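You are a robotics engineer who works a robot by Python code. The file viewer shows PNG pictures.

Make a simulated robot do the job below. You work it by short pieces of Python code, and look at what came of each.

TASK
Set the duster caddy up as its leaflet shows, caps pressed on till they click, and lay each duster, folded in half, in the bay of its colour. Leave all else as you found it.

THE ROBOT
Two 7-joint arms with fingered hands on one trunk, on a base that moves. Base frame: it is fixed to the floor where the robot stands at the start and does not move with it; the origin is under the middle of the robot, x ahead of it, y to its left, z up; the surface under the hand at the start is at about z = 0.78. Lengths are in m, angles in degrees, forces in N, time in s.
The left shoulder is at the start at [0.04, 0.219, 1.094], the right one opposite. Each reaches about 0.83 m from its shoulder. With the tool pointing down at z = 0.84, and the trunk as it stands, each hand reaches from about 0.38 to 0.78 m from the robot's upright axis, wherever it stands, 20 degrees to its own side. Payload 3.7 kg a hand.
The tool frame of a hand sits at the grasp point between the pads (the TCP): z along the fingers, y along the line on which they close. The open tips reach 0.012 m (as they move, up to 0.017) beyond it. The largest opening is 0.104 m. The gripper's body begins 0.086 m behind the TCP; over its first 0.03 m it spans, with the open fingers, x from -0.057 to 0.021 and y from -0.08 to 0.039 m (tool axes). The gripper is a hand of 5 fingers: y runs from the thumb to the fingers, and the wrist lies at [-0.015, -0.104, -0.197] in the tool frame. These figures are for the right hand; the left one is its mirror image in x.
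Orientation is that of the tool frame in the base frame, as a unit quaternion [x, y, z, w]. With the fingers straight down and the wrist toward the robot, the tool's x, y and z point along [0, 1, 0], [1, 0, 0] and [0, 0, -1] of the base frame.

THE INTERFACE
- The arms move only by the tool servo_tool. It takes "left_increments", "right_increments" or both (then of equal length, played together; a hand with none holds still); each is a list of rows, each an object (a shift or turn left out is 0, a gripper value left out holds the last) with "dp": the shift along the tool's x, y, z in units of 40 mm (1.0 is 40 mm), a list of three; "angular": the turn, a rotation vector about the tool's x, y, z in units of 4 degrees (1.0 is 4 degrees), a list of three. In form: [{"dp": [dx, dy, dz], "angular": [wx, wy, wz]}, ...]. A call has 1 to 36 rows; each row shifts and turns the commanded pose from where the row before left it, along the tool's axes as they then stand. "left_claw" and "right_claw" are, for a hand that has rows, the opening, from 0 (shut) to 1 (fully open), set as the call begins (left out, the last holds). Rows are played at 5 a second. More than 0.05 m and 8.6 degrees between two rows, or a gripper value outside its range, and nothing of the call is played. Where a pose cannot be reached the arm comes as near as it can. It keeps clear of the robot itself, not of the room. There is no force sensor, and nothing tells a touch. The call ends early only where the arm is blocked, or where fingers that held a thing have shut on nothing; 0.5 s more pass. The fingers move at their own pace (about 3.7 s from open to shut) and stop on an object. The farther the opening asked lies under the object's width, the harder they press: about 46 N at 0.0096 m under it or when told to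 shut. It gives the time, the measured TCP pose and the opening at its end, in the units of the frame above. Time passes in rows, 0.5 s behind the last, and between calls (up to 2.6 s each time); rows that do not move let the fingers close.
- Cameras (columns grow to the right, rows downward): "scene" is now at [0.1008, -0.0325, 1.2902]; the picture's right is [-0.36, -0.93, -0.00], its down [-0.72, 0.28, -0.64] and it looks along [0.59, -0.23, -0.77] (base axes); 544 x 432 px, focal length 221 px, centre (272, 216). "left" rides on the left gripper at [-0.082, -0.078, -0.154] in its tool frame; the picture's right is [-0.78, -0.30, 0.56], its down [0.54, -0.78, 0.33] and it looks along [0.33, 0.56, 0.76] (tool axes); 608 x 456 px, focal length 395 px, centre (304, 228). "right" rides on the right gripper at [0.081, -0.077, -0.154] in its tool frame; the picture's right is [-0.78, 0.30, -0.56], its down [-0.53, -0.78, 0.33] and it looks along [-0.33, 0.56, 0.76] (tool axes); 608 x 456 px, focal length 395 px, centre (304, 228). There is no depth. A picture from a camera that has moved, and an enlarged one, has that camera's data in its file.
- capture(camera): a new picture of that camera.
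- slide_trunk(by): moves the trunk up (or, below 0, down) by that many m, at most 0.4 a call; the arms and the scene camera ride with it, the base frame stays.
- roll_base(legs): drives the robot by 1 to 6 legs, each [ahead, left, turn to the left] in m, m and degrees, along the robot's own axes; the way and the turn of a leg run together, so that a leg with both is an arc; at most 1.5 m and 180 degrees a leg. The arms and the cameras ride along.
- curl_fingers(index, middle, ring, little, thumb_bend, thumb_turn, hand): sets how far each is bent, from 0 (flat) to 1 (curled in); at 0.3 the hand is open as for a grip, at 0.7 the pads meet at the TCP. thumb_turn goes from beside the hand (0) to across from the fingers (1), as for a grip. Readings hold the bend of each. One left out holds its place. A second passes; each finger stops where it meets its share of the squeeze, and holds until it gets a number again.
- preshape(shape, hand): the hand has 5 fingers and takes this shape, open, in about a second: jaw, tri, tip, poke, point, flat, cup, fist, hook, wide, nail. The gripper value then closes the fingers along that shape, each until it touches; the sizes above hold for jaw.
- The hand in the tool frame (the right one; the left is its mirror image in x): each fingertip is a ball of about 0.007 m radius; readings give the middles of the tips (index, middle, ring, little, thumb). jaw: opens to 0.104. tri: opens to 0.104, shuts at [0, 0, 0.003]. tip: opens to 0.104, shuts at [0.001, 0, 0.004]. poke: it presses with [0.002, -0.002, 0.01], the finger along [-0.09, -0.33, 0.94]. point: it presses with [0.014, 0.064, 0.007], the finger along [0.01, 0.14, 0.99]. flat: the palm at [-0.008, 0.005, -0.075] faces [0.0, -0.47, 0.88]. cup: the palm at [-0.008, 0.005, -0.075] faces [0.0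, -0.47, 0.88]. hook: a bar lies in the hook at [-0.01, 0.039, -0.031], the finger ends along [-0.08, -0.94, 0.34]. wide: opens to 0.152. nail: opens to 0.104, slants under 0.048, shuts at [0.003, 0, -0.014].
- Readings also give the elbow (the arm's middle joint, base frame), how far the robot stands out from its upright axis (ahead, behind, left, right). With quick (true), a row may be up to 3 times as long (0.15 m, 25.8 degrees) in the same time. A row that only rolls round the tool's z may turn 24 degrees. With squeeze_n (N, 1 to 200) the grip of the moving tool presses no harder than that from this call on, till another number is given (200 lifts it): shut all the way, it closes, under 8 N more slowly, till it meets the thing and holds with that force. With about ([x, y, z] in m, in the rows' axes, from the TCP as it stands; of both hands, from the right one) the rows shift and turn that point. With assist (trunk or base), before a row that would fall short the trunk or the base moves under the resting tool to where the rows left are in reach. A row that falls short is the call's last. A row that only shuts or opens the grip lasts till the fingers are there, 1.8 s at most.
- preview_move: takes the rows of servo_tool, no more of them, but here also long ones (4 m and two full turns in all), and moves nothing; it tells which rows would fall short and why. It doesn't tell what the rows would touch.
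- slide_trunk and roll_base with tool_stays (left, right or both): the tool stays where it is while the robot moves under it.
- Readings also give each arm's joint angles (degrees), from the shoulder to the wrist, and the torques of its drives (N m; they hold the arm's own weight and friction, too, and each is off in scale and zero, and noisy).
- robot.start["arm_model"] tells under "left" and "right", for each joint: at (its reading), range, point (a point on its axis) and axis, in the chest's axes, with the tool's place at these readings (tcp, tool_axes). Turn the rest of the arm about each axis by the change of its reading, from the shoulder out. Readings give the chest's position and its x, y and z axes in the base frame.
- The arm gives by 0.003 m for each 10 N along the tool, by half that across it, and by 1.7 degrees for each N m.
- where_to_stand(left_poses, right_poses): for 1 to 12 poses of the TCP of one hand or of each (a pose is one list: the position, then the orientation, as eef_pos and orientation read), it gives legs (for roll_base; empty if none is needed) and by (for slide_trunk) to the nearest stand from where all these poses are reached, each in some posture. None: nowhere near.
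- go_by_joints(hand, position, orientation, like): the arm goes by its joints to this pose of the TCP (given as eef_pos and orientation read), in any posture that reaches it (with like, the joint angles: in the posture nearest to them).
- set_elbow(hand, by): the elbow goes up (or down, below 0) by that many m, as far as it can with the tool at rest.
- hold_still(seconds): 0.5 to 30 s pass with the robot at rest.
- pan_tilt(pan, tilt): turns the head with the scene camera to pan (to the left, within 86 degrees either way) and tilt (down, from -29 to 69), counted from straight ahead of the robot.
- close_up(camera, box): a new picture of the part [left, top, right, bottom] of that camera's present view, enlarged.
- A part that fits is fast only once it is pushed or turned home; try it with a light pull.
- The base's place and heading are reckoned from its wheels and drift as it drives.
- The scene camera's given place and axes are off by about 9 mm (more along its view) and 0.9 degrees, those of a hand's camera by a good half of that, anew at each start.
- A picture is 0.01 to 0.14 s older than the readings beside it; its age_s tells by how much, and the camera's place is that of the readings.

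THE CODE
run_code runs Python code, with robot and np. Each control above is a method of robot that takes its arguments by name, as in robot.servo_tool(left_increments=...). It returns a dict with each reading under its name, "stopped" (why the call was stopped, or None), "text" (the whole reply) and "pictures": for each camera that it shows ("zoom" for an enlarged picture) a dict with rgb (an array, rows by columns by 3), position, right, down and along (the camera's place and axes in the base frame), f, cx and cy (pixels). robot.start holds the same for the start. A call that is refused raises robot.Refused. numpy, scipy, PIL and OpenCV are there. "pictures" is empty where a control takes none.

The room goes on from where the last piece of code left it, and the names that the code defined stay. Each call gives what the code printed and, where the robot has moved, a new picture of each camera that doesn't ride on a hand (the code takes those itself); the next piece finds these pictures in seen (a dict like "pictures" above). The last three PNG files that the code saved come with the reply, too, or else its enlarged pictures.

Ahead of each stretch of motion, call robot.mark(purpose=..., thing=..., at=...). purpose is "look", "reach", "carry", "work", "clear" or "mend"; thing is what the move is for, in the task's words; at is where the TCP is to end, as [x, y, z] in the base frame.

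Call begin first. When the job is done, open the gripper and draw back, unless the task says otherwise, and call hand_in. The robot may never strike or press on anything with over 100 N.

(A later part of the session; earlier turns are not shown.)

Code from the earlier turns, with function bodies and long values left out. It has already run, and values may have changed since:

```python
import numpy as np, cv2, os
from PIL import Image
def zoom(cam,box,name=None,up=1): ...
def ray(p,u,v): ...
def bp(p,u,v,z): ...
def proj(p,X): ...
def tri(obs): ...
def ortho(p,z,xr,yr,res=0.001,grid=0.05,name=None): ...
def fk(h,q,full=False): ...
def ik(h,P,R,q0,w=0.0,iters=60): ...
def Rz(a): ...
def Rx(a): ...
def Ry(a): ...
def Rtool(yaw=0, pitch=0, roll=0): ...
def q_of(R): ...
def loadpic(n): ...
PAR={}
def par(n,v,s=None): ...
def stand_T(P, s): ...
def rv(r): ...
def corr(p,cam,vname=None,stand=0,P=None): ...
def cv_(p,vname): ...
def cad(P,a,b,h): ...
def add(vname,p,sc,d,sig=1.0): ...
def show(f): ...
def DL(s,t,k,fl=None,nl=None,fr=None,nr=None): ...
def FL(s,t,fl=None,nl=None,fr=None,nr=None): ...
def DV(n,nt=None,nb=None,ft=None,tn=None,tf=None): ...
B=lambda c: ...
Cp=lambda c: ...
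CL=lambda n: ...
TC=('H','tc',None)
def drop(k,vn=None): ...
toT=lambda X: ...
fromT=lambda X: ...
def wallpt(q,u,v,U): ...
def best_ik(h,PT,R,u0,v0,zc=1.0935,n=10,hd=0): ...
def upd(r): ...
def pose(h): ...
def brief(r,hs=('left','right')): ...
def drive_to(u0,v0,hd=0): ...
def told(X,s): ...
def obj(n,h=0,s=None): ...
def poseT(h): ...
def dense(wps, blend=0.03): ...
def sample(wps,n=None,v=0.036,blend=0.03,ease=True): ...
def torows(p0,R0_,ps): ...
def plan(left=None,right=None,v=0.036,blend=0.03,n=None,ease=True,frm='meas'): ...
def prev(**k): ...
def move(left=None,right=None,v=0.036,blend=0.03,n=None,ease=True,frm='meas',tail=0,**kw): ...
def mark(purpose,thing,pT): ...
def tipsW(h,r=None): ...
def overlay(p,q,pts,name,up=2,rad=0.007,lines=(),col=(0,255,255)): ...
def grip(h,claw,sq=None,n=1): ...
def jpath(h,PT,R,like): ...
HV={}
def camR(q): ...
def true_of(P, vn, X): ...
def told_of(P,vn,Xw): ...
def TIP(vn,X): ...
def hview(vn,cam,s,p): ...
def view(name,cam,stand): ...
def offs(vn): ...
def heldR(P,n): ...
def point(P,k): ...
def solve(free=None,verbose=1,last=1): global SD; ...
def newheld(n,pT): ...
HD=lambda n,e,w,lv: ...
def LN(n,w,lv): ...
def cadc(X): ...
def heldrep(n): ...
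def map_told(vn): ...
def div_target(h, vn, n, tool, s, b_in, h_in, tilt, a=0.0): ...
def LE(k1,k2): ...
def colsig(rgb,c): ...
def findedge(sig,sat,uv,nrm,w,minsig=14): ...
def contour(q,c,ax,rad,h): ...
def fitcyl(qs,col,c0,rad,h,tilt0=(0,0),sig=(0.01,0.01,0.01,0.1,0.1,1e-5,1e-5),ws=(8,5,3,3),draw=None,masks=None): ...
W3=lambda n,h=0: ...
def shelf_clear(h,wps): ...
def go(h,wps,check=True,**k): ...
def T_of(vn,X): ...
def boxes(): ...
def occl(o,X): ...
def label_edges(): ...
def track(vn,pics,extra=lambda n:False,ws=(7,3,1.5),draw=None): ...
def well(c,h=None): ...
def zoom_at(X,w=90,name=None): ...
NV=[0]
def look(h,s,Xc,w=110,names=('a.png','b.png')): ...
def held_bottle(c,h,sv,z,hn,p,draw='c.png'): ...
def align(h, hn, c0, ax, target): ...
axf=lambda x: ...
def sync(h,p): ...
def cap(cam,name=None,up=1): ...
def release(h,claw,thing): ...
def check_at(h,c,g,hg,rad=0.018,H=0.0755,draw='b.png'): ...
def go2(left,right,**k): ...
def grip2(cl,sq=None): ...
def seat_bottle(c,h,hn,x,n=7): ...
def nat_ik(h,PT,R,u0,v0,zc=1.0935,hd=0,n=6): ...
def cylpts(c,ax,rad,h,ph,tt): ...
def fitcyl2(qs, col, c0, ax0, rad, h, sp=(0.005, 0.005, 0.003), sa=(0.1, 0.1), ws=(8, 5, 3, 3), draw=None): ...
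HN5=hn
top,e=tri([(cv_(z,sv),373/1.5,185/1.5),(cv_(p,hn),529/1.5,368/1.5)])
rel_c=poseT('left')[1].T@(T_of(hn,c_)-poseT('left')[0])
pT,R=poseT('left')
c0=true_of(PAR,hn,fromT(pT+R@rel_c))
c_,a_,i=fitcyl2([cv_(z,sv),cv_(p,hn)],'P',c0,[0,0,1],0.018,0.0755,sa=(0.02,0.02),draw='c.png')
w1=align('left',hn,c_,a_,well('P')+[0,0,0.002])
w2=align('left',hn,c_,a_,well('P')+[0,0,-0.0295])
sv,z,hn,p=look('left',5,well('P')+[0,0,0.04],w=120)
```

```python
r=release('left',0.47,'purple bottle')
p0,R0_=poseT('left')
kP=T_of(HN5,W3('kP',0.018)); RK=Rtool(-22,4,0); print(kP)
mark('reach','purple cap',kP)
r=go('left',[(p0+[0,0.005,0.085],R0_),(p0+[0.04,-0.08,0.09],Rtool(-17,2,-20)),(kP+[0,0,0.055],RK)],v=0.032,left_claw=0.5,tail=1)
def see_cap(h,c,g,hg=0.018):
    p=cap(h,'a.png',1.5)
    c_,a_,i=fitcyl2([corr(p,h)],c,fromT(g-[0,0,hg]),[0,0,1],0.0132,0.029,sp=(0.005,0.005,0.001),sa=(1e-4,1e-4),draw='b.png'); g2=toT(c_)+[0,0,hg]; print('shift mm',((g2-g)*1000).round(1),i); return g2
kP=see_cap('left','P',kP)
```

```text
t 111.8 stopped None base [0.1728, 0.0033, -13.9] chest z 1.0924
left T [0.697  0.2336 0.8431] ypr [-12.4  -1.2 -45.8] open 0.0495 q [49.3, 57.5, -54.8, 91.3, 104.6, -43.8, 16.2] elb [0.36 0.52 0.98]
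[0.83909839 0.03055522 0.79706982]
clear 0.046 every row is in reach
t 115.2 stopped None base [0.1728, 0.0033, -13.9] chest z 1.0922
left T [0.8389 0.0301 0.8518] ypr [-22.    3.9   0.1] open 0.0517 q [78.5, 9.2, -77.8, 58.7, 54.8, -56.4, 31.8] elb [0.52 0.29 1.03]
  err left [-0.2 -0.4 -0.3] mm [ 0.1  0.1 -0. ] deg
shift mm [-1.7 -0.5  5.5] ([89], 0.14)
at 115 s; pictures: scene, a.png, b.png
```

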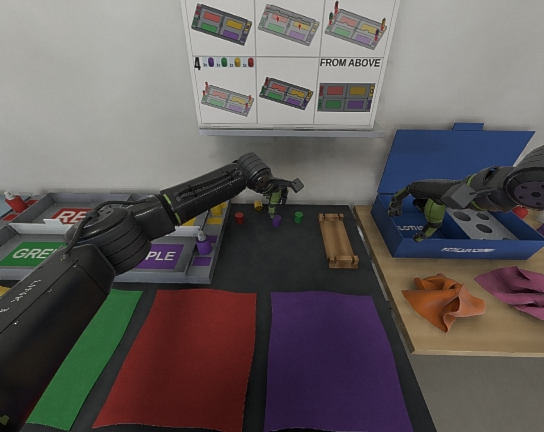

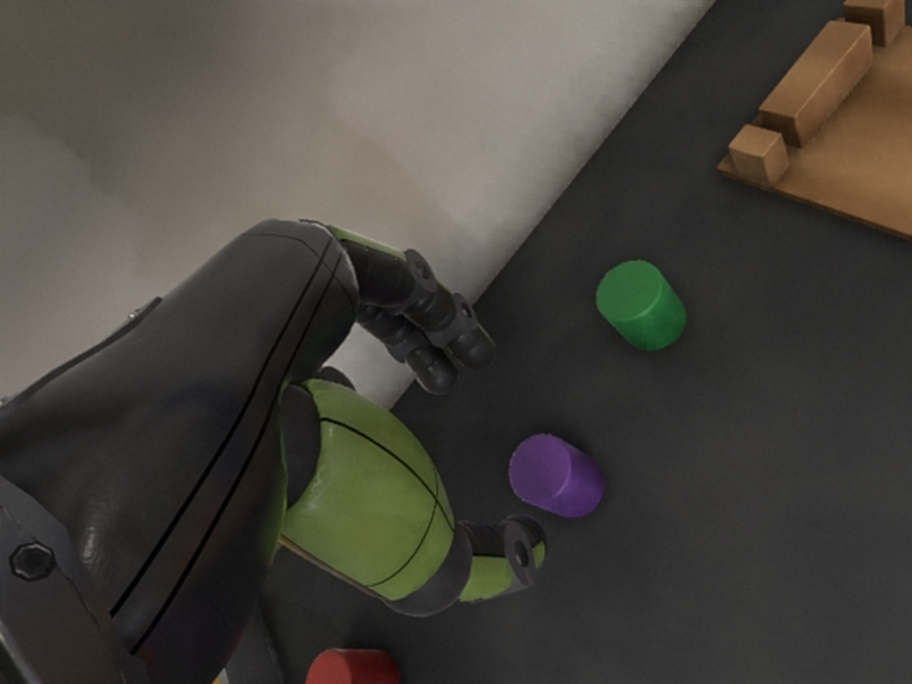

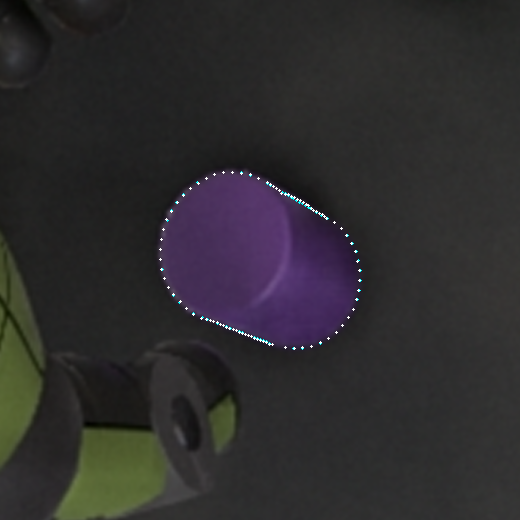

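```python
p=cap('left')
x,i=fitcyl([corr(p,'left')],'P',fromT([0.839,0.0305,0.782]),0.0133,0.029,sig=(0.005,0.005,1e-6,1e-5,1e-5,0.002,0.003)); print(toT(x[:3]),x[5:],i)
x2,i=fitcyl([corr(p,'left')],'G',fromT(T_of(HN5,W3('kG'))*[1,1,0]+[0,0,0.782]),0.0133,0.029,sig=(0.005,0.005,1e-6,1e-5,1e-5,0.002,0.003)); print(toT(x2[:3]),x2[5:],i)
RC_,HC_=0.0134,0.029
def see_cap(h,c,g,hg=0.018):
    p=cap(h,'a.png',1.5)
    x,i=fitcyl([corr(p,h)],c,fromT(g-[0,0,hg]),RC_,HC_,sig=(0.005,0.005,1e-6,1e-5,1e-5,0.001,0.002),draw='b.png'); g2=toT(x[:3])+[0,0,hg]; print('shift mm',((g2-g)*1000).round(1),x[5:].round(4),i); return g2
kP=toT(x[:3])+[0,0,0.018]
r=go('left',[(kP,RK)],v=0.018,tail=1)
kP2=see_cap('left','P',kP)
```

```text
[0.83899213 0.03055563 0.782     ] [0.01346891 0.02857973] ([89], 0.09357286090305614)
[ 0.85835619 -0.0442776   0.782     ] [0.01346282 0.02855773] ([89], 0.07521294532231777)
clear 0.046 every row is in reach
t 116.8 stopped None base [0.1728, 0.0033, -13.9] chest z 1.0922
left T [0.8397 0.03   0.7997] ypr [-22.    3.9   0.1] open 0.0517 q [73.7, 7.9, -78.7, 55.1, 51.6, -51.2, 31.5] elb [0.52 0.29 1.01]
  err left [ 0.7 -0.6 -0.3] mm [ 0.1  0.1 -0. ] deg
shift mm [-0.2 -0.1 -0. ] [0.0134 0.0288] ([89], 0.16456832644433922)
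at 117 s; pictures: scene, a.png, b.png
```

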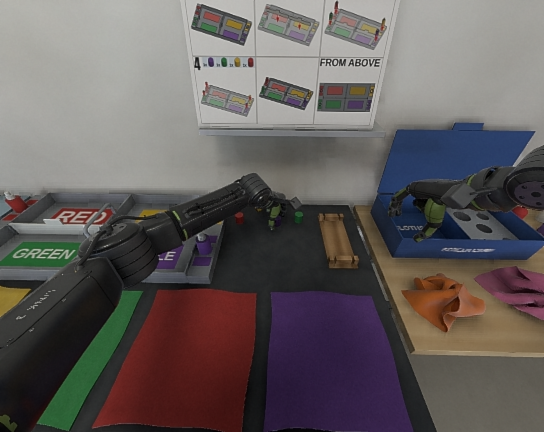

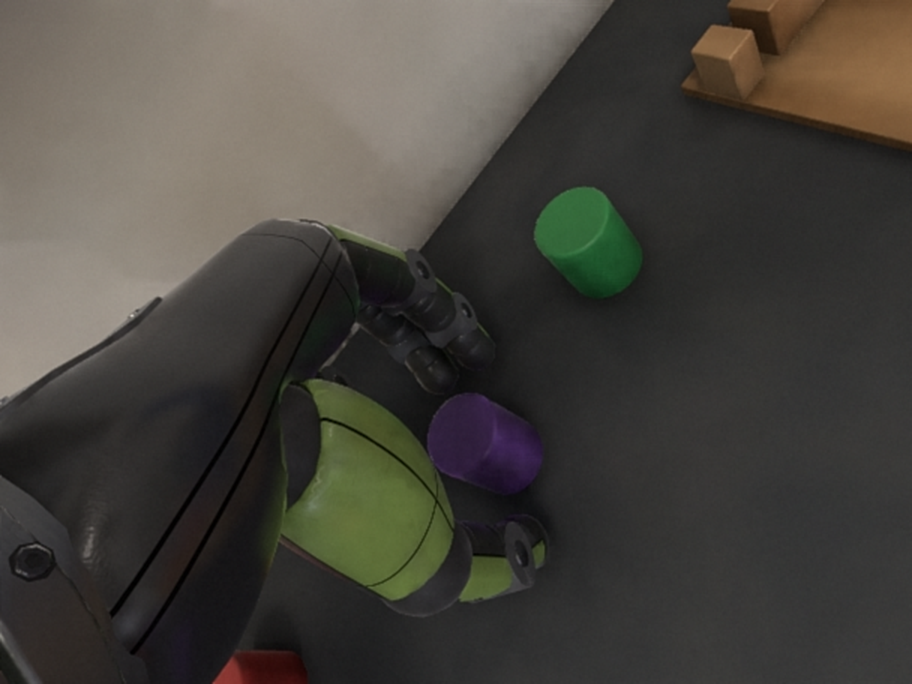

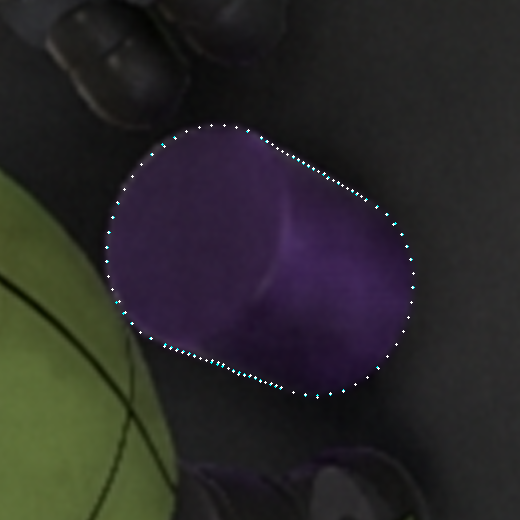

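```python
RC_,HC_=0.0134,0.0287
r=grip('left',0.0,30)
assert r['left_opening']>0.008
def btop(c): return well(c,0.003+PAR['hb'])
tP=T_of(hn,btop('P')); RK2=Rtool(-10,4,0); hv=tP+[0,0,0.018+0.012]
mark('carry','purple cap',tP-[0,0,0.006])
r=go('left',[(kP+[-0.005,0.005,0.07],RK),(hv+[0.04,-0.07,0.008],Rtool(-14,4,0)),(hv,RK2)],v=0.032,tail=1)
def held_cap(c,h,s,rel=None):
    sv,z,hn,p=look(h,s,btop(c)+[0,0,-0.02],w=100)
    track(sv,[z]); track(hn,[p],draw='b.png'); print(offs(hn))
    pT,R=poseT(h); c0=true_of(PAR,hn,fromT(pT-[0,0,0.018] if rel is None else pT+R@rel)); qs=[cv_(z,sv),cv_(p,hn)]
    c_,a_,i=fitcyl2(qs,c,c0,[0,0,1],RC_,HC_,sp=(0.003,0.003,0.003),sa=(0.08,0.08),ws=(6,4,3,2),draw='c.png')
    print('cap bottom vs nominal nozzle top',(toT(c_-btop(c))*1000).round(1),'tilt',np.degrees(toT(a_)[:2]).round(1),i)
    return sv,z,hn,p,c_,a_
sv,z,hn,p,c_,a_=held_cap('P','left',5)
```

```text
t 118.9 stopped None base [0.1728, 0.0033, -13.9] chest z 1.0922
left T [0.8398 0.0301 0.7998] ypr [-22.    3.9   0.1] open 0.0176 q [73.7, 7.9, -78.7, 55.1, 51.6, -51.2, 31.5] elb [0.52 0.29 1.01]
  tips [[-0.009, 0.0119, 0.0028], [0.01, 0.016, 0.0034], [-0.0003, -0.0172, 0.0022]]
clear 0.045 every row is in reach
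t 121.1 stopped stopped in row 10 (left hand): the held thing left the tool; the commanded pose is now the measured one base [0.1728, 0.0033, -13.9] chest z 1.0918
left T [0.7169 0.1877 0.919 ] ypr [-12.4   4.   -0.3] open 0.0 q [79.6, 44.4, -73.3, 107.5, 54.5, -73.9, 51.0] elb [0.45 0.47 1.05]
  err left [ 22.2 -38.6   4.2] mm [-0.3  0.1 -2.4] deg
S15n 62 rms 0.79 [(('LN', ('DL', -1, 1, -1, 1, 1), ('DL', -1, 1, -1, 1
H15n 28 rms 1.01 [(('LN', ('DL', -1, 1, -1, -1, 1), ('DL', -1, 1, -1, 
[-0.3 -3.3  1.2]
cap bottom vs nominal nozzle top [ 22.1 -42.3  17.5] tilt [0. 0.] ([0, 0], None)
at 121 s; pictures: scene, a.png, b.png, c.png
```

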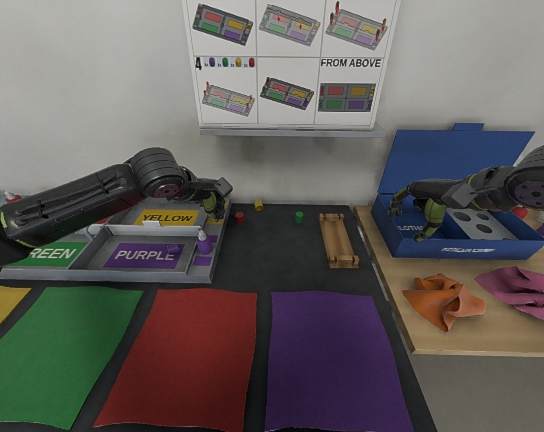

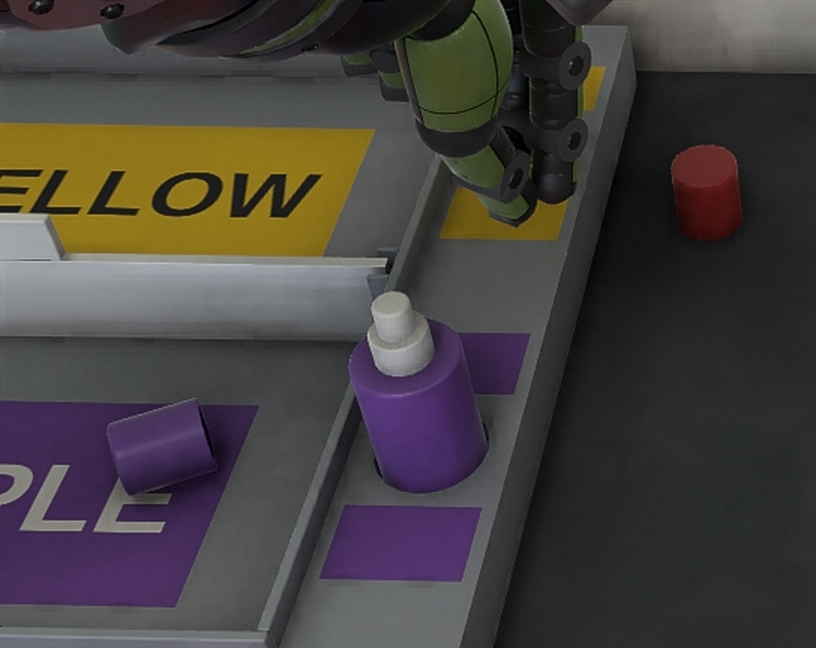

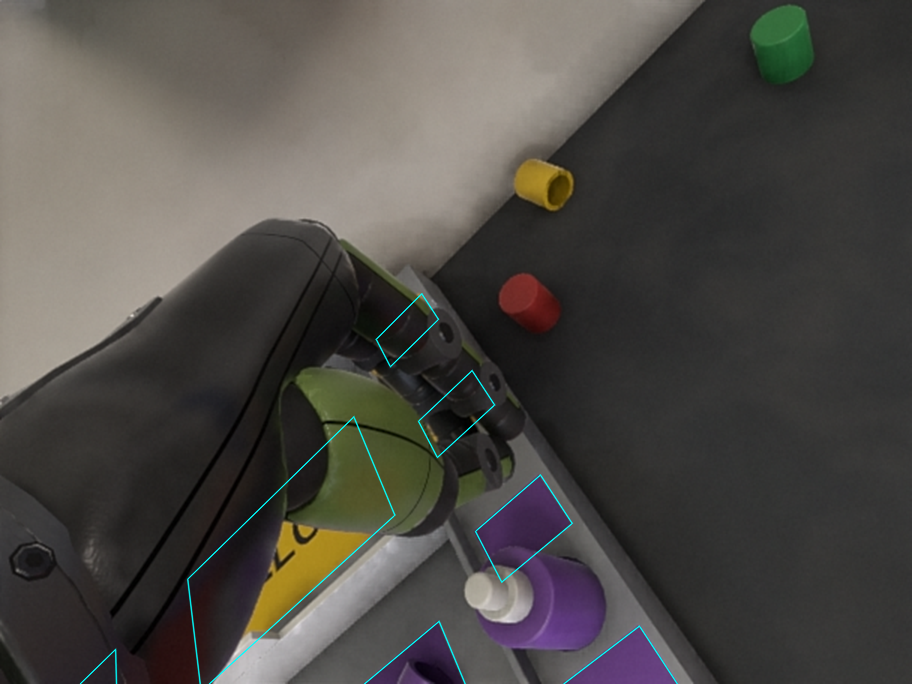

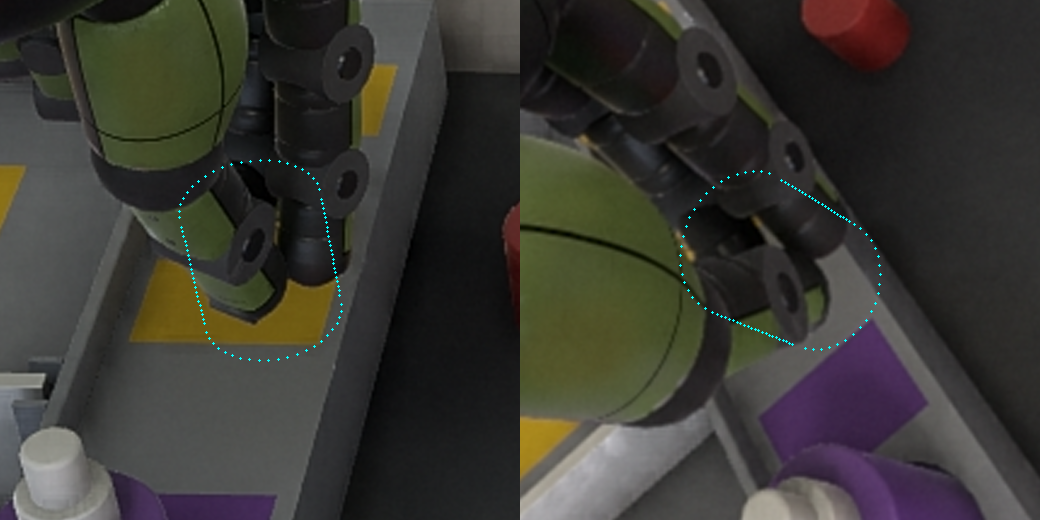

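```python
z=zoom_at(fromT([0.72,0.33,0.80]),90,'a.png'); NV[0]+=1; sv='S%dn'%NV[0]; view(sv,'scene',5); track(sv,[z])
q=cv_(z,sv); zc=PAR['zt']+PAR['hf']+0.0134
m=(colsig(z['rgb'],'P')[0]>10)
Image.fromarray(z['rgb']).resize((1088,864),Image.LANCZOS).save('a.png')
pr_=cap('right','b.png',1.5)
```

```text
S16n 58 rms 0.92 [(('LN', ('DL', -1, 1, -1, 1, 1), ('DL', -1, 1, -1, 1
at 121 s; pictures: a.png, b.png
```

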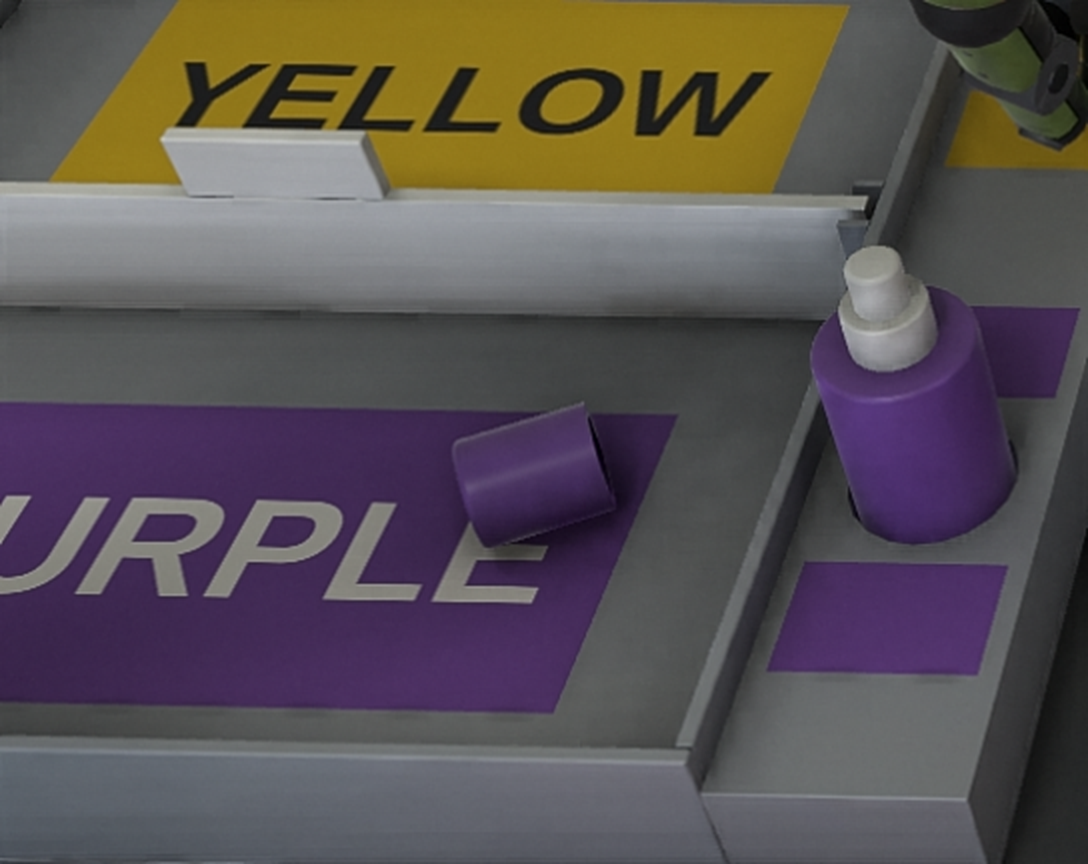

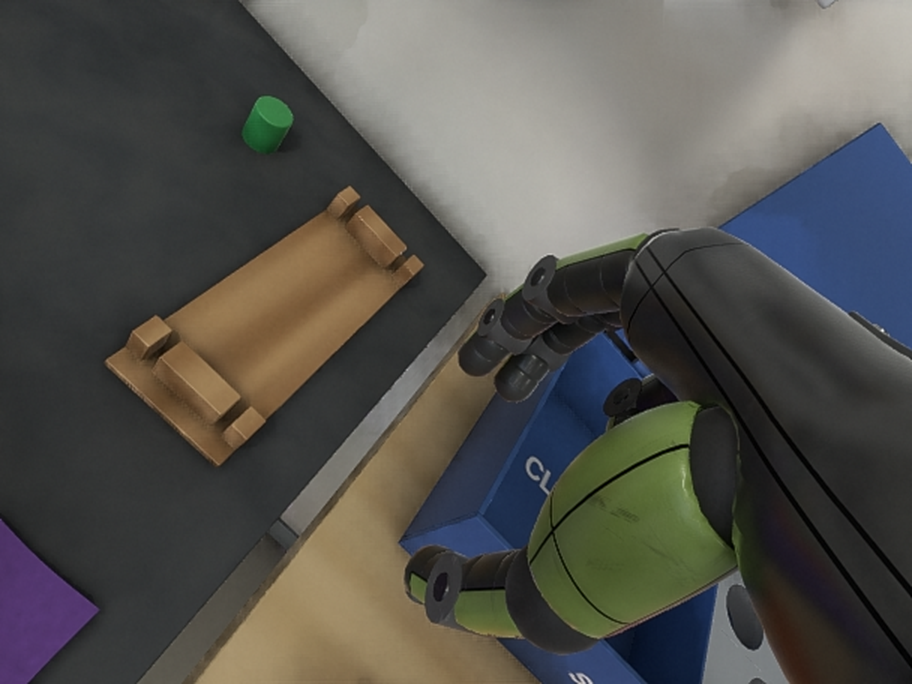

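```python
Eo=bp(q,600/2,456.5/2,zc); Ec=bp(q,472/2,494/2,zc); dP=toT(Eo-Ec); print(toT(Eo),toT(Ec),np.linalg.norm(dP)); dP/=np.linalg.norm(dP)
hd_=np.degrees(np.arctan2(dP[1],dP[0])); print(hd_)
Cw=(Eo+Ec)/2; cT=T_of('H13n',Cw); print(cT)
RQ=Rtool(hd_+90,0,-45); gQ=cT-0.0028*dP+[0,0,0.0035]; gQ[2]=0.785+0.0134+0.0035
print(nat_ik('left',gQ,RQ,0.167,0.044))
mark('mend','purple cap',gQ)
r=go('left',[(gQ+[0,-0.02,0.125],Rtool(hd_+85,0,-35)),(gQ+[0,0,0.06],RQ)],v=0.03,left_claw=0.45,tail=1)
sv,z,hn,p=look('left',5,Cw,w=110); track(sv,[z]); track(hn,[p]); print(offs(hn))
```

```text
[0.72468816 0.31596042 0.79864986] [0.71235782 0.3424853  0.79864986] 0.029250751770164913
-65.06819080960975
[0.70751668 0.33236653 0.79942774]
(0.0, -25, 183, [12, 20, 14, 103, 43, -68, 33], [0.12, 0.33, 0.81])
clear 0.098 every row is in reach
t 124.6 stopped None base [0.1728, 0.0033, -13.9] chest z 1.0913
left T [0.7077 0.3347 0.8618] ypr [ 25.   -0.1 -44.8] open 0.0461 q [52.3, 75.4, -65.3, 109.2, 52.3, -29.5, 89.6] elb [0.3  0.57 1.04]
  err left [ 1.4 -0.3 -0.1] mm [0.1 0.1 0.1] deg
S17n 71 rms 0.46 []
H17n 55 rms 0.36 []
[ 1.2 -4.5 -0.2]
at 125 s; pictures: scene, a.png, b.png
```

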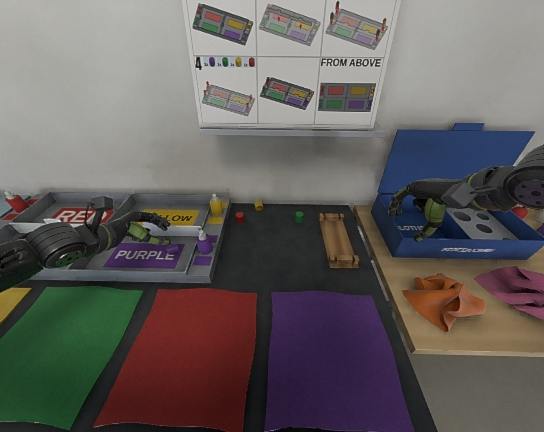

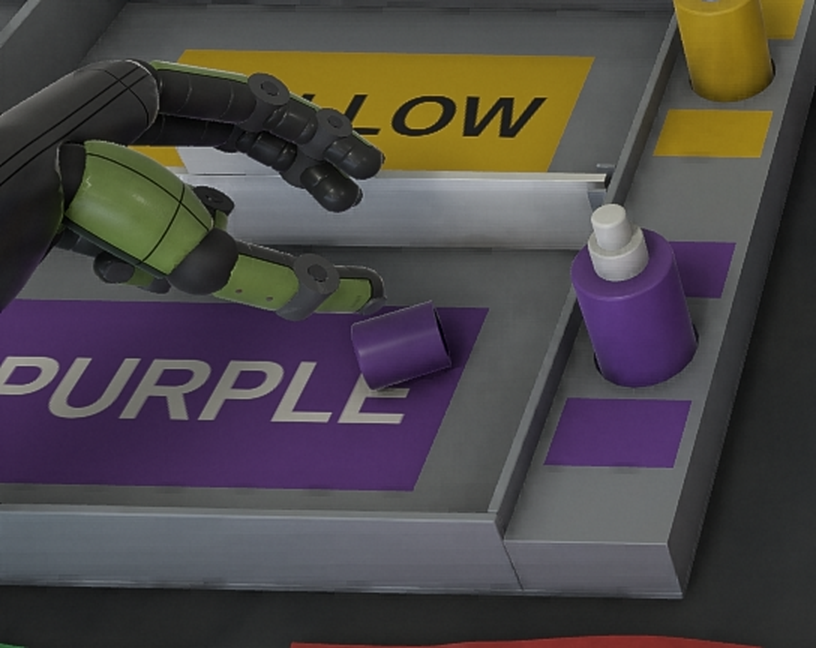

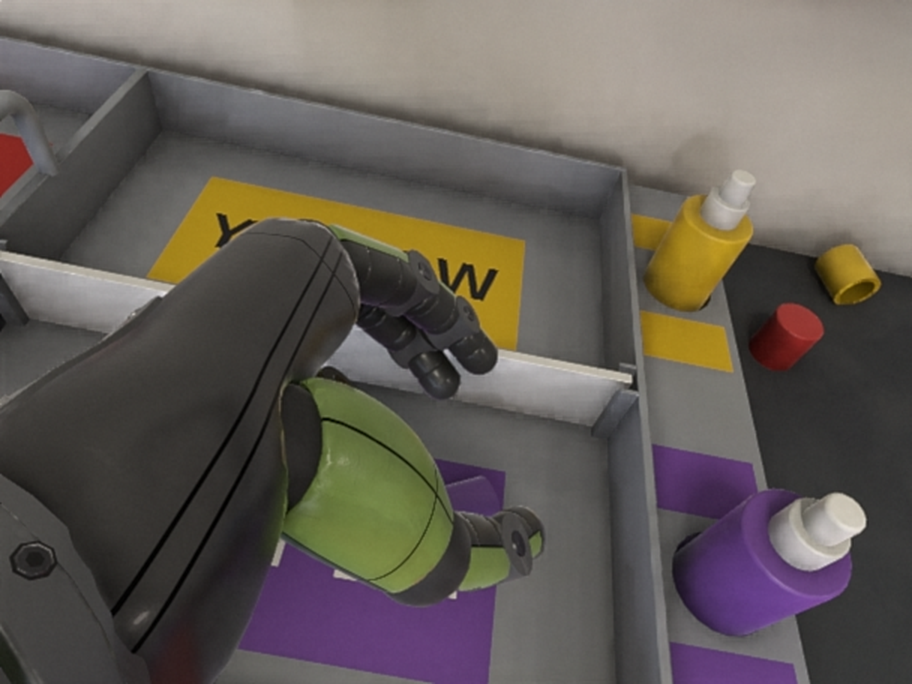

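```python
cT=T_of(hn,Cw); RQ=Rtool(hd_+90,0,-42); gQ=cT-0.0028*dP+[0,0,0.0035]; print(gQ)
r=go('left',[(gQ,RQ)],v=0.016,tail=1)
p=cap('left','a.png',1.5); z=zoom_at(Cw,90,'b.png'); print(r['left_joint torques'])
```

```text
[0.70619086 0.33575989 0.8022283 ]
clear 0.197 every row is in reach
t 126.1 stopped None base [0.1728, 0.0033, -13.9] chest z 1.0913
left T [0.7053 0.3348 0.8011] ypr [ 24.9  -0.2 -42.3] open 0.0461 q [45.5, 71.7, -65.7, 105.3, 42.1, -26.4, 93.8] elb [0.3  0.56 1.02]
  err left [-0.8 -1.  -1.1] mm [-0.3  0.1 -0. ] deg
[9.68, 6.48, 7.17, 2.94, -0.31, 0.5, -0.16]
at 126 s; pictures: scene, a.png, b.png
```

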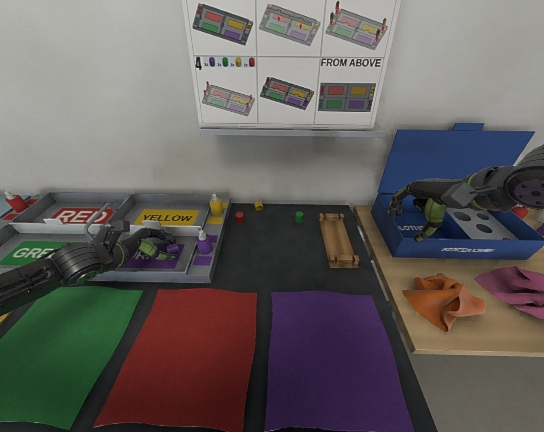

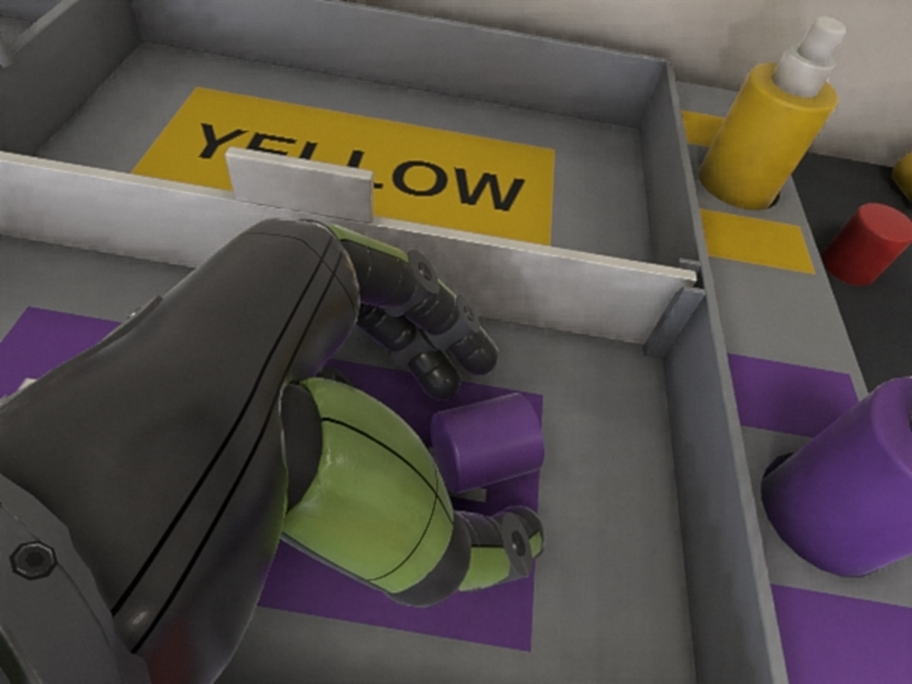

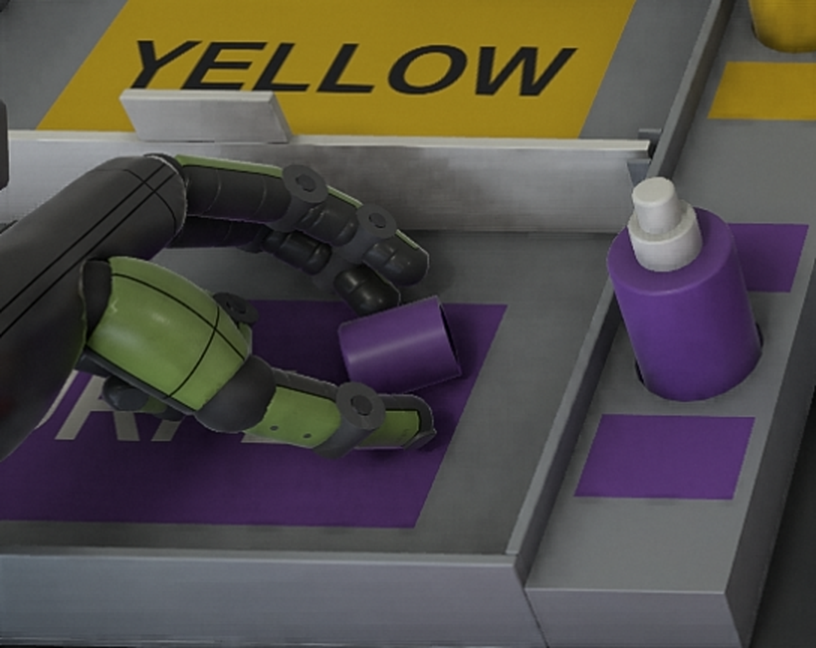

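```python
r=grip('left',0.15,5)
p=cap('left','a.png',1.5); z=zoom_at(Cw,90,'b.png')
```

```text
t 127.2 stopped None base [0.1728, 0.0033, -13.9] chest z 1.0913
left T [0.7054 0.3349 0.8014] ypr [ 24.9  -0.2 -42.3] open 0.0243 q [45.5, 71.7, -65.7, 105.3, 42.2, -26.4, 93.8] elb [0.3  0.56 1.02]
  tips [[-0.0081, 0.0179, 0.003], [0.0091, 0.0184, 0.0038], [-0.0011, -0.0184, 0.0022]]
at 127 s; pictures: scene, a.png, b.png
```

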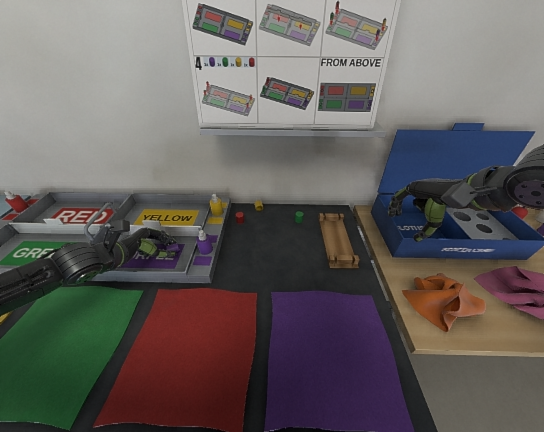

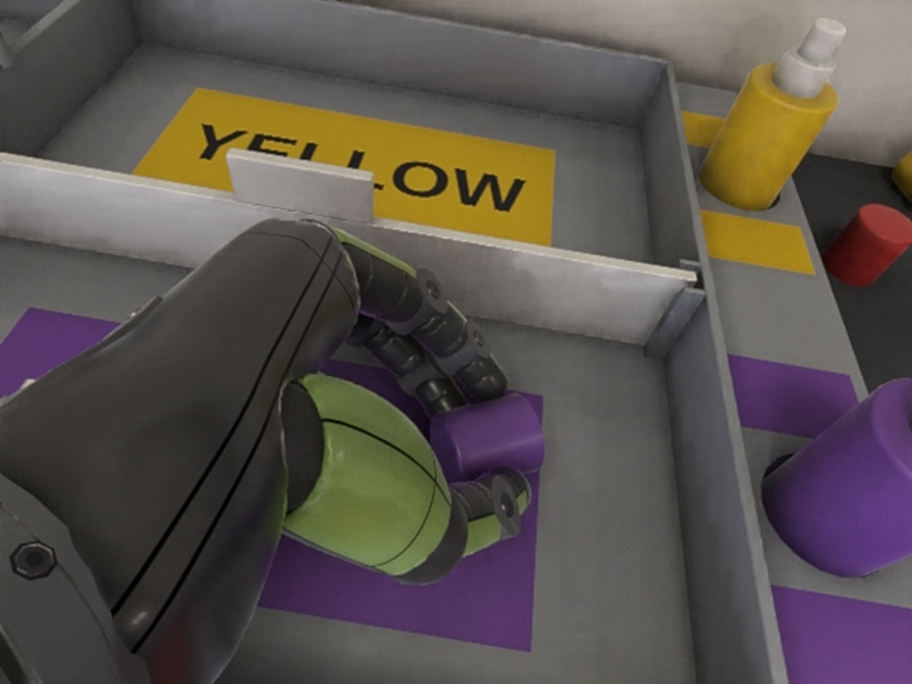

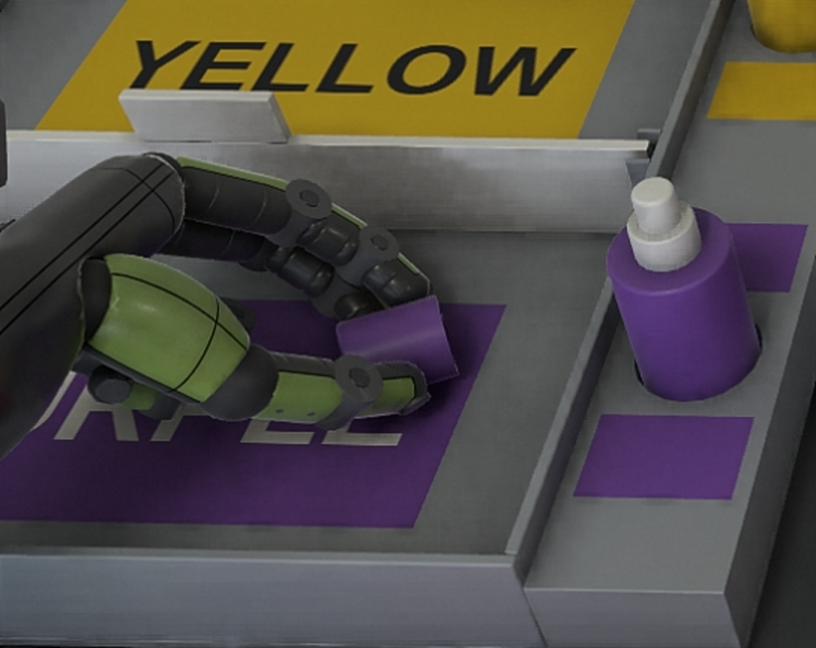

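```python
p0,R0_=poseT('left')
r=go('left',[(p0+[0,0,0.045],R0_)],v=0.02,tail=1); print(np.array(r['left_fingertips'])[[0,1,4]])
p=cap('left','a.png',1.5)
for y in(-80,-65,-50,-35): print(y,nat_ik('left',[0.697,0.233,0.915],Rtool(y,0,48),0.167,0.044))
```

```text
clear 0.199 every row is in reach
t 128.4 stopped None base [0.1728, 0.0033, -13.9] chest z 1.0913
left T [0.7054 0.3347 0.8463] ypr [ 24.9  -0.2 -42.3] open 0.023 q [50.4, 74.4, -64.4, 109.0, 50.1, -31.4, 89.5] elb [0.3  0.56 1.03]
  err left [-0.2 -0.7 -1. ] mm [ 0.   0.1 -0.1] deg
[[-0.0081  0.0179  0.003 ]
 [ 0.0091  0.0184  0.0038]
 [ 0.0003 -0.0184  0.0031]]
-80 (0.0, -25, 176, [68, 63, -71, 119, 56, -41, -32], [0.19, 0.49, 1.04])
-65 (0.0, -21, 147, [74, 58, -78, 123, 36, -54, -4], [0.22, 0.48, 1.05])
-50 (0.0, -20, 130, [72, 50, -76, 124, 26, -74, 10], [0.25, 0.45, 1.03])
-35 (0.0, -24, 135, [79, 42, -85, 120, 24, -89, 25], [0.28, 0.42, 1.05])
at 128 s; pictures: scene, a.png
```

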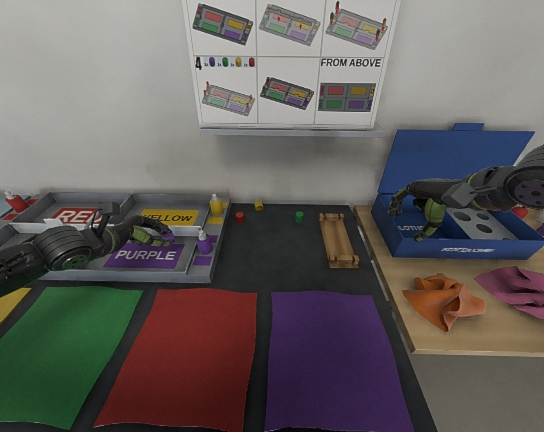

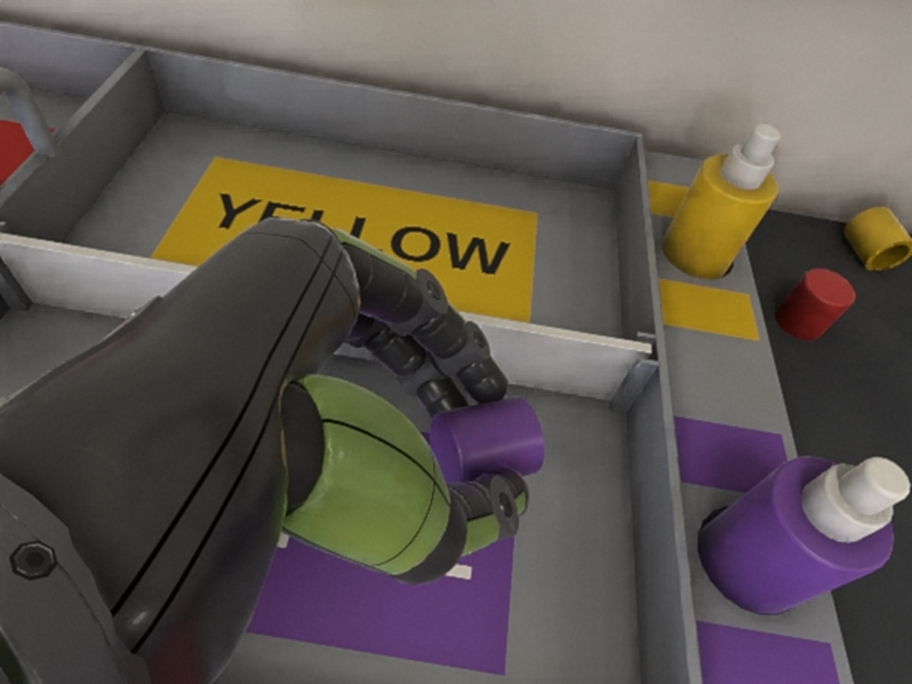

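```python
relP=RQ.T@(T_of(hn,Cw)+0.0143*dP-gQ); axP=RQ.T@(-dP)
RV=Rtool(-65,0,48); tP=T_of(hn,btop('P')); hv=tP+[0,0,0.014]-RV@relP; print(hv,RV@axP)
mark('mend','purple cap',hv-[0,0,0.035])
r=go('left',[(p0+[0,0,0.10],Rtool(20,0,-32)),(np.array([0.70,0.29,0.935]),Rtool(-20,0,5)),(hv+[0,0.003,0.008],Rtool(-60,0,43)),(hv,RV)],v=0.032,tail=1)
print(np.array(r['left_fingertips'])[[0,1,4]])
sv,z,hn,p,c_,a_=held_cap('P','left',5,relP)
```

```text
[0.69125617 0.22903582 0.9152267 ] [-1.24576785e-16  1.32834106e-16  1.00000000e+00]
clear 0.116 every row is in reach
t 133.1 stopped None base [0.1728, 0.0033, -13.9] chest z 1.092
left T [0.6908 0.2283 0.914 ] ypr [-65.4  -0.2  48.2] open 0.023 q [74.6, 59.3, -79.5, 126.4, 34.8, -55.5, -1.5] elb [0.39 0.53 1.05]
  err left [-0.4 -0.7 -1.2] mm [ 0.3 -0.  -0.4] deg
[[-0.0081  0.0179  0.003 ]
 [ 0.0091  0.0184  0.0038]
 [ 0.0003 -0.0184  0.0031]]
S18n 46 rms 0.57 []
H18n 59 rms 1.17 [(('LN', ('DL', -1, 1, 1, 1, 1), ('DL', -1, 1, 1, 1, 
[ 1.3 -3.9  1.1]
cap bottom vs nominal nozzle top [ 6.9  0.1 11.4] tilt [-4.1 -0.8] ([0, 55], 0.31)
at 133 s; pictures: scene, a.png, b.png, c.png
```

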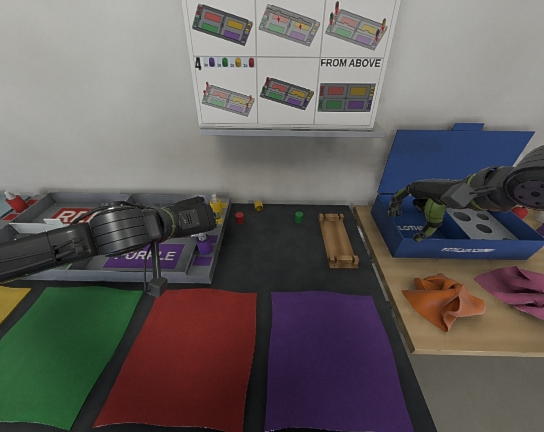

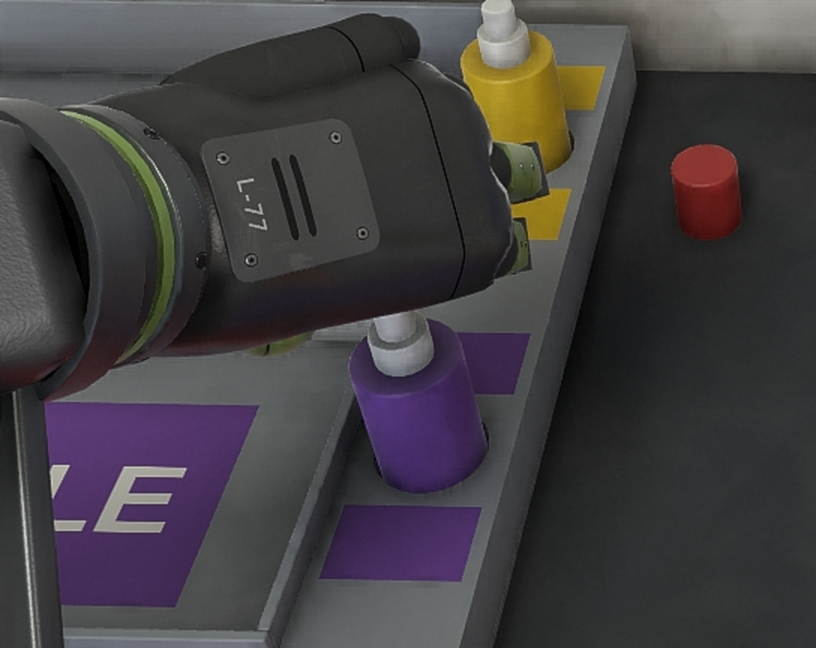

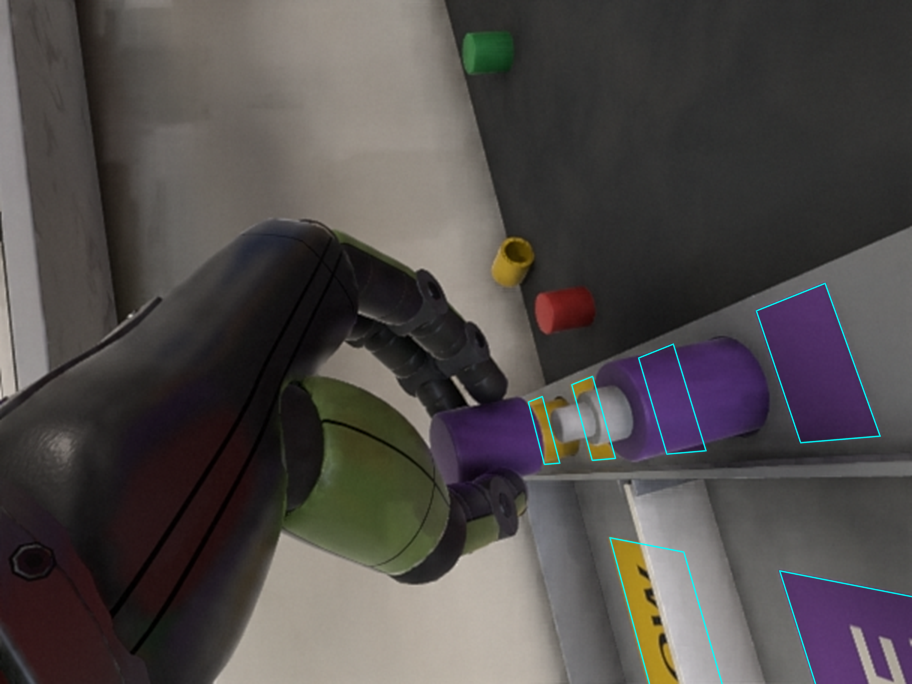

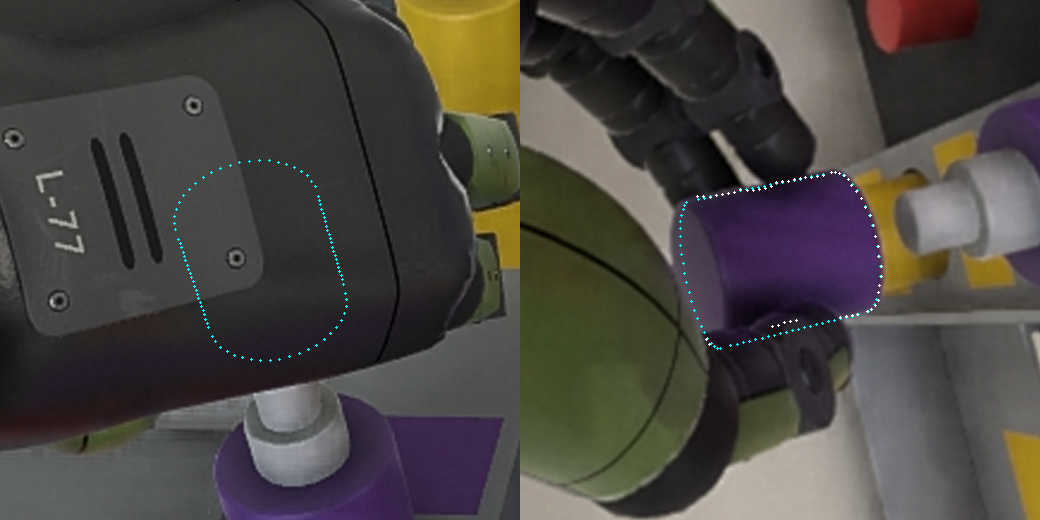

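```python
nP,e=tri([(q,873/2,264/2),(cv_(HV['H17n'],'H17n'),844/1.5,514/1.5),(cv_(p,hn),558/1.5,425/1.5)]); print('nozzle',(toT(nP-btop('P'))*1000).round(1),np.round(e,4))
pT,R=poseT('left'); mid=true_of(PAR,hn,fromT(pT+R@np.array([0.0004,0,0.0033]))); print('tip middle',(toT(mid-nP)*1000).round(1))
c0=true_of(PAR,hn,fromT(pT+R@relP)); print('from pick',(toT(c0-nP)*1000).round(1))
c0=np.r_[mid[:2],c0[2]]
zh=zoom('left',[260,220,440,355],'a.png',1.5)
qh=cv_(zh,hn)
def draw_cyl(q,c,ax,rad,h):
    ph=np.linspace(0,2*np.pi,40); return [cylpts(c,ax,rad,h,ph,np.zeros(40)),cylpts(c,ax,rad,h,ph,np.ones(40))]
up=np.array([0,0,1.])
overlay(zh,qh,[],'a.png',2,lines=draw_cyl(qh,c0,up,RC_,HC_)+draw_cyl(qh,nP-0.012*up,up,0.006,0.012)+draw_cyl(qh,nP-0.0243*up,up,0.0094,0.012))
```

```text
nozzle [-1.  -0.5  1.1] [0.0005 0.0006 0.0003]
tip middle [ 0.3 -0.2 26.5]
from pick [ 1.2  0.1 11.3]
at 133 s; pictures: a.png
```

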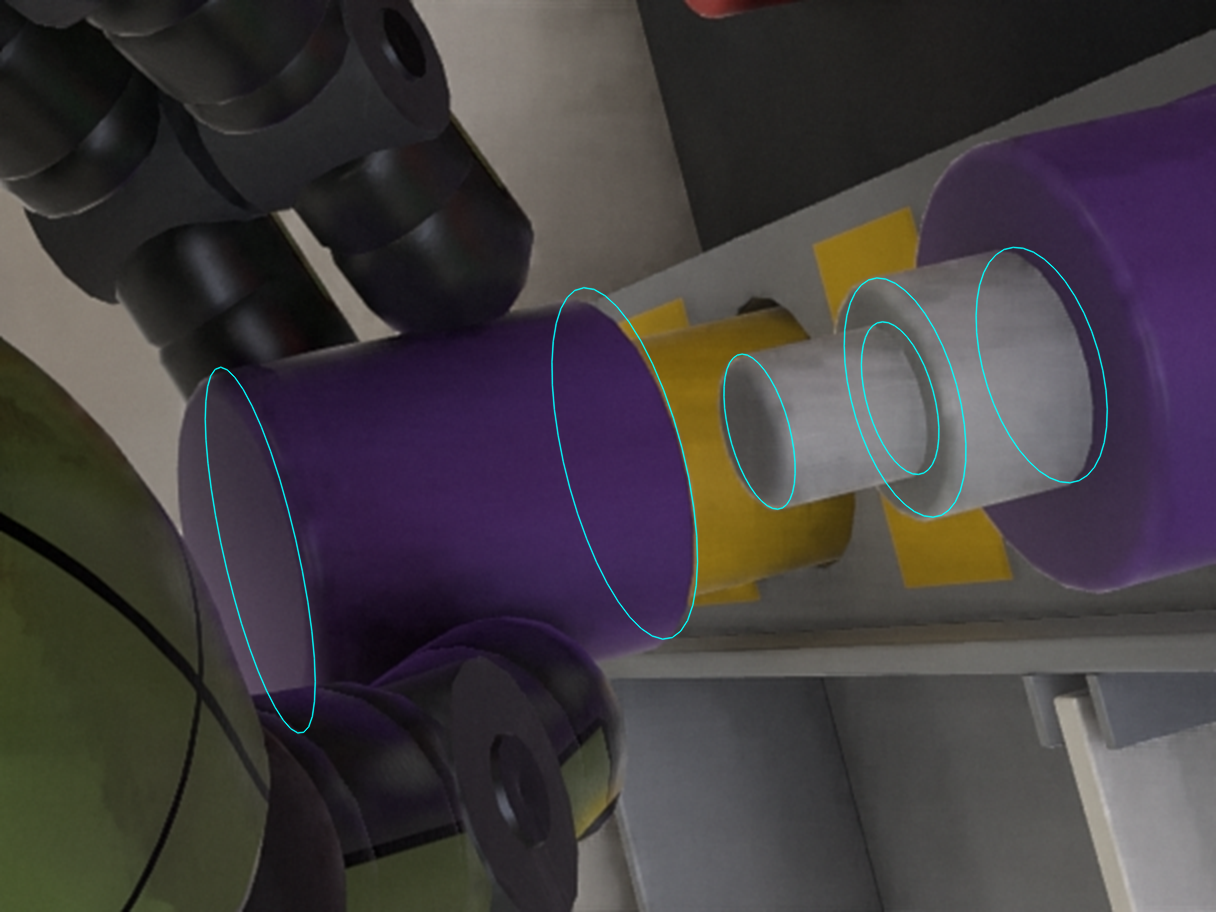

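```python
a_=fromT([-0.06,-0.025,1]); a_/=np.linalg.norm(a_); c_=c0+fromT([0.001,0.0008,0])
w1=align('left',hn,c_,a_,nP+[0,0,0.003]); w2=align('left',hn,c_,a_,nP+[0,0,-0.018])
r=go('left',[w1,w2],n=6,blend=0.002,tail=1); print(np.array(r['left_fingertips'])[[0,1,4]],r['left_joint torques'])
zh=zoom('left',[260,220,440,355],'a.png',1.5)
```

```text
clear 0.156 every row is in reach
t 135.3 stopped None base [0.1728, 0.0033, -13.9] chest z 1.092
left T [0.6903 0.2291 0.8848] ypr [-65.6  -0.4  44.7] open 0.023 q [71.9, 59.1, -80.3, 124.1, 35.3, -52.6, -1.6] elb [0.39 0.53 1.04]
  err left [0.7 0.7 0.5] mm [ 0.2 -0.3 -0.2] deg
[[-0.0081  0.0179  0.003 ]
 [ 0.0091  0.0184  0.0038]
 [ 0.0003 -0.0184  0.0031]] [10.93, 2.93, 6.74, 2.7, -0.49, 0.41, -0.17]
at 135 s; pictures: scene, a.png
```

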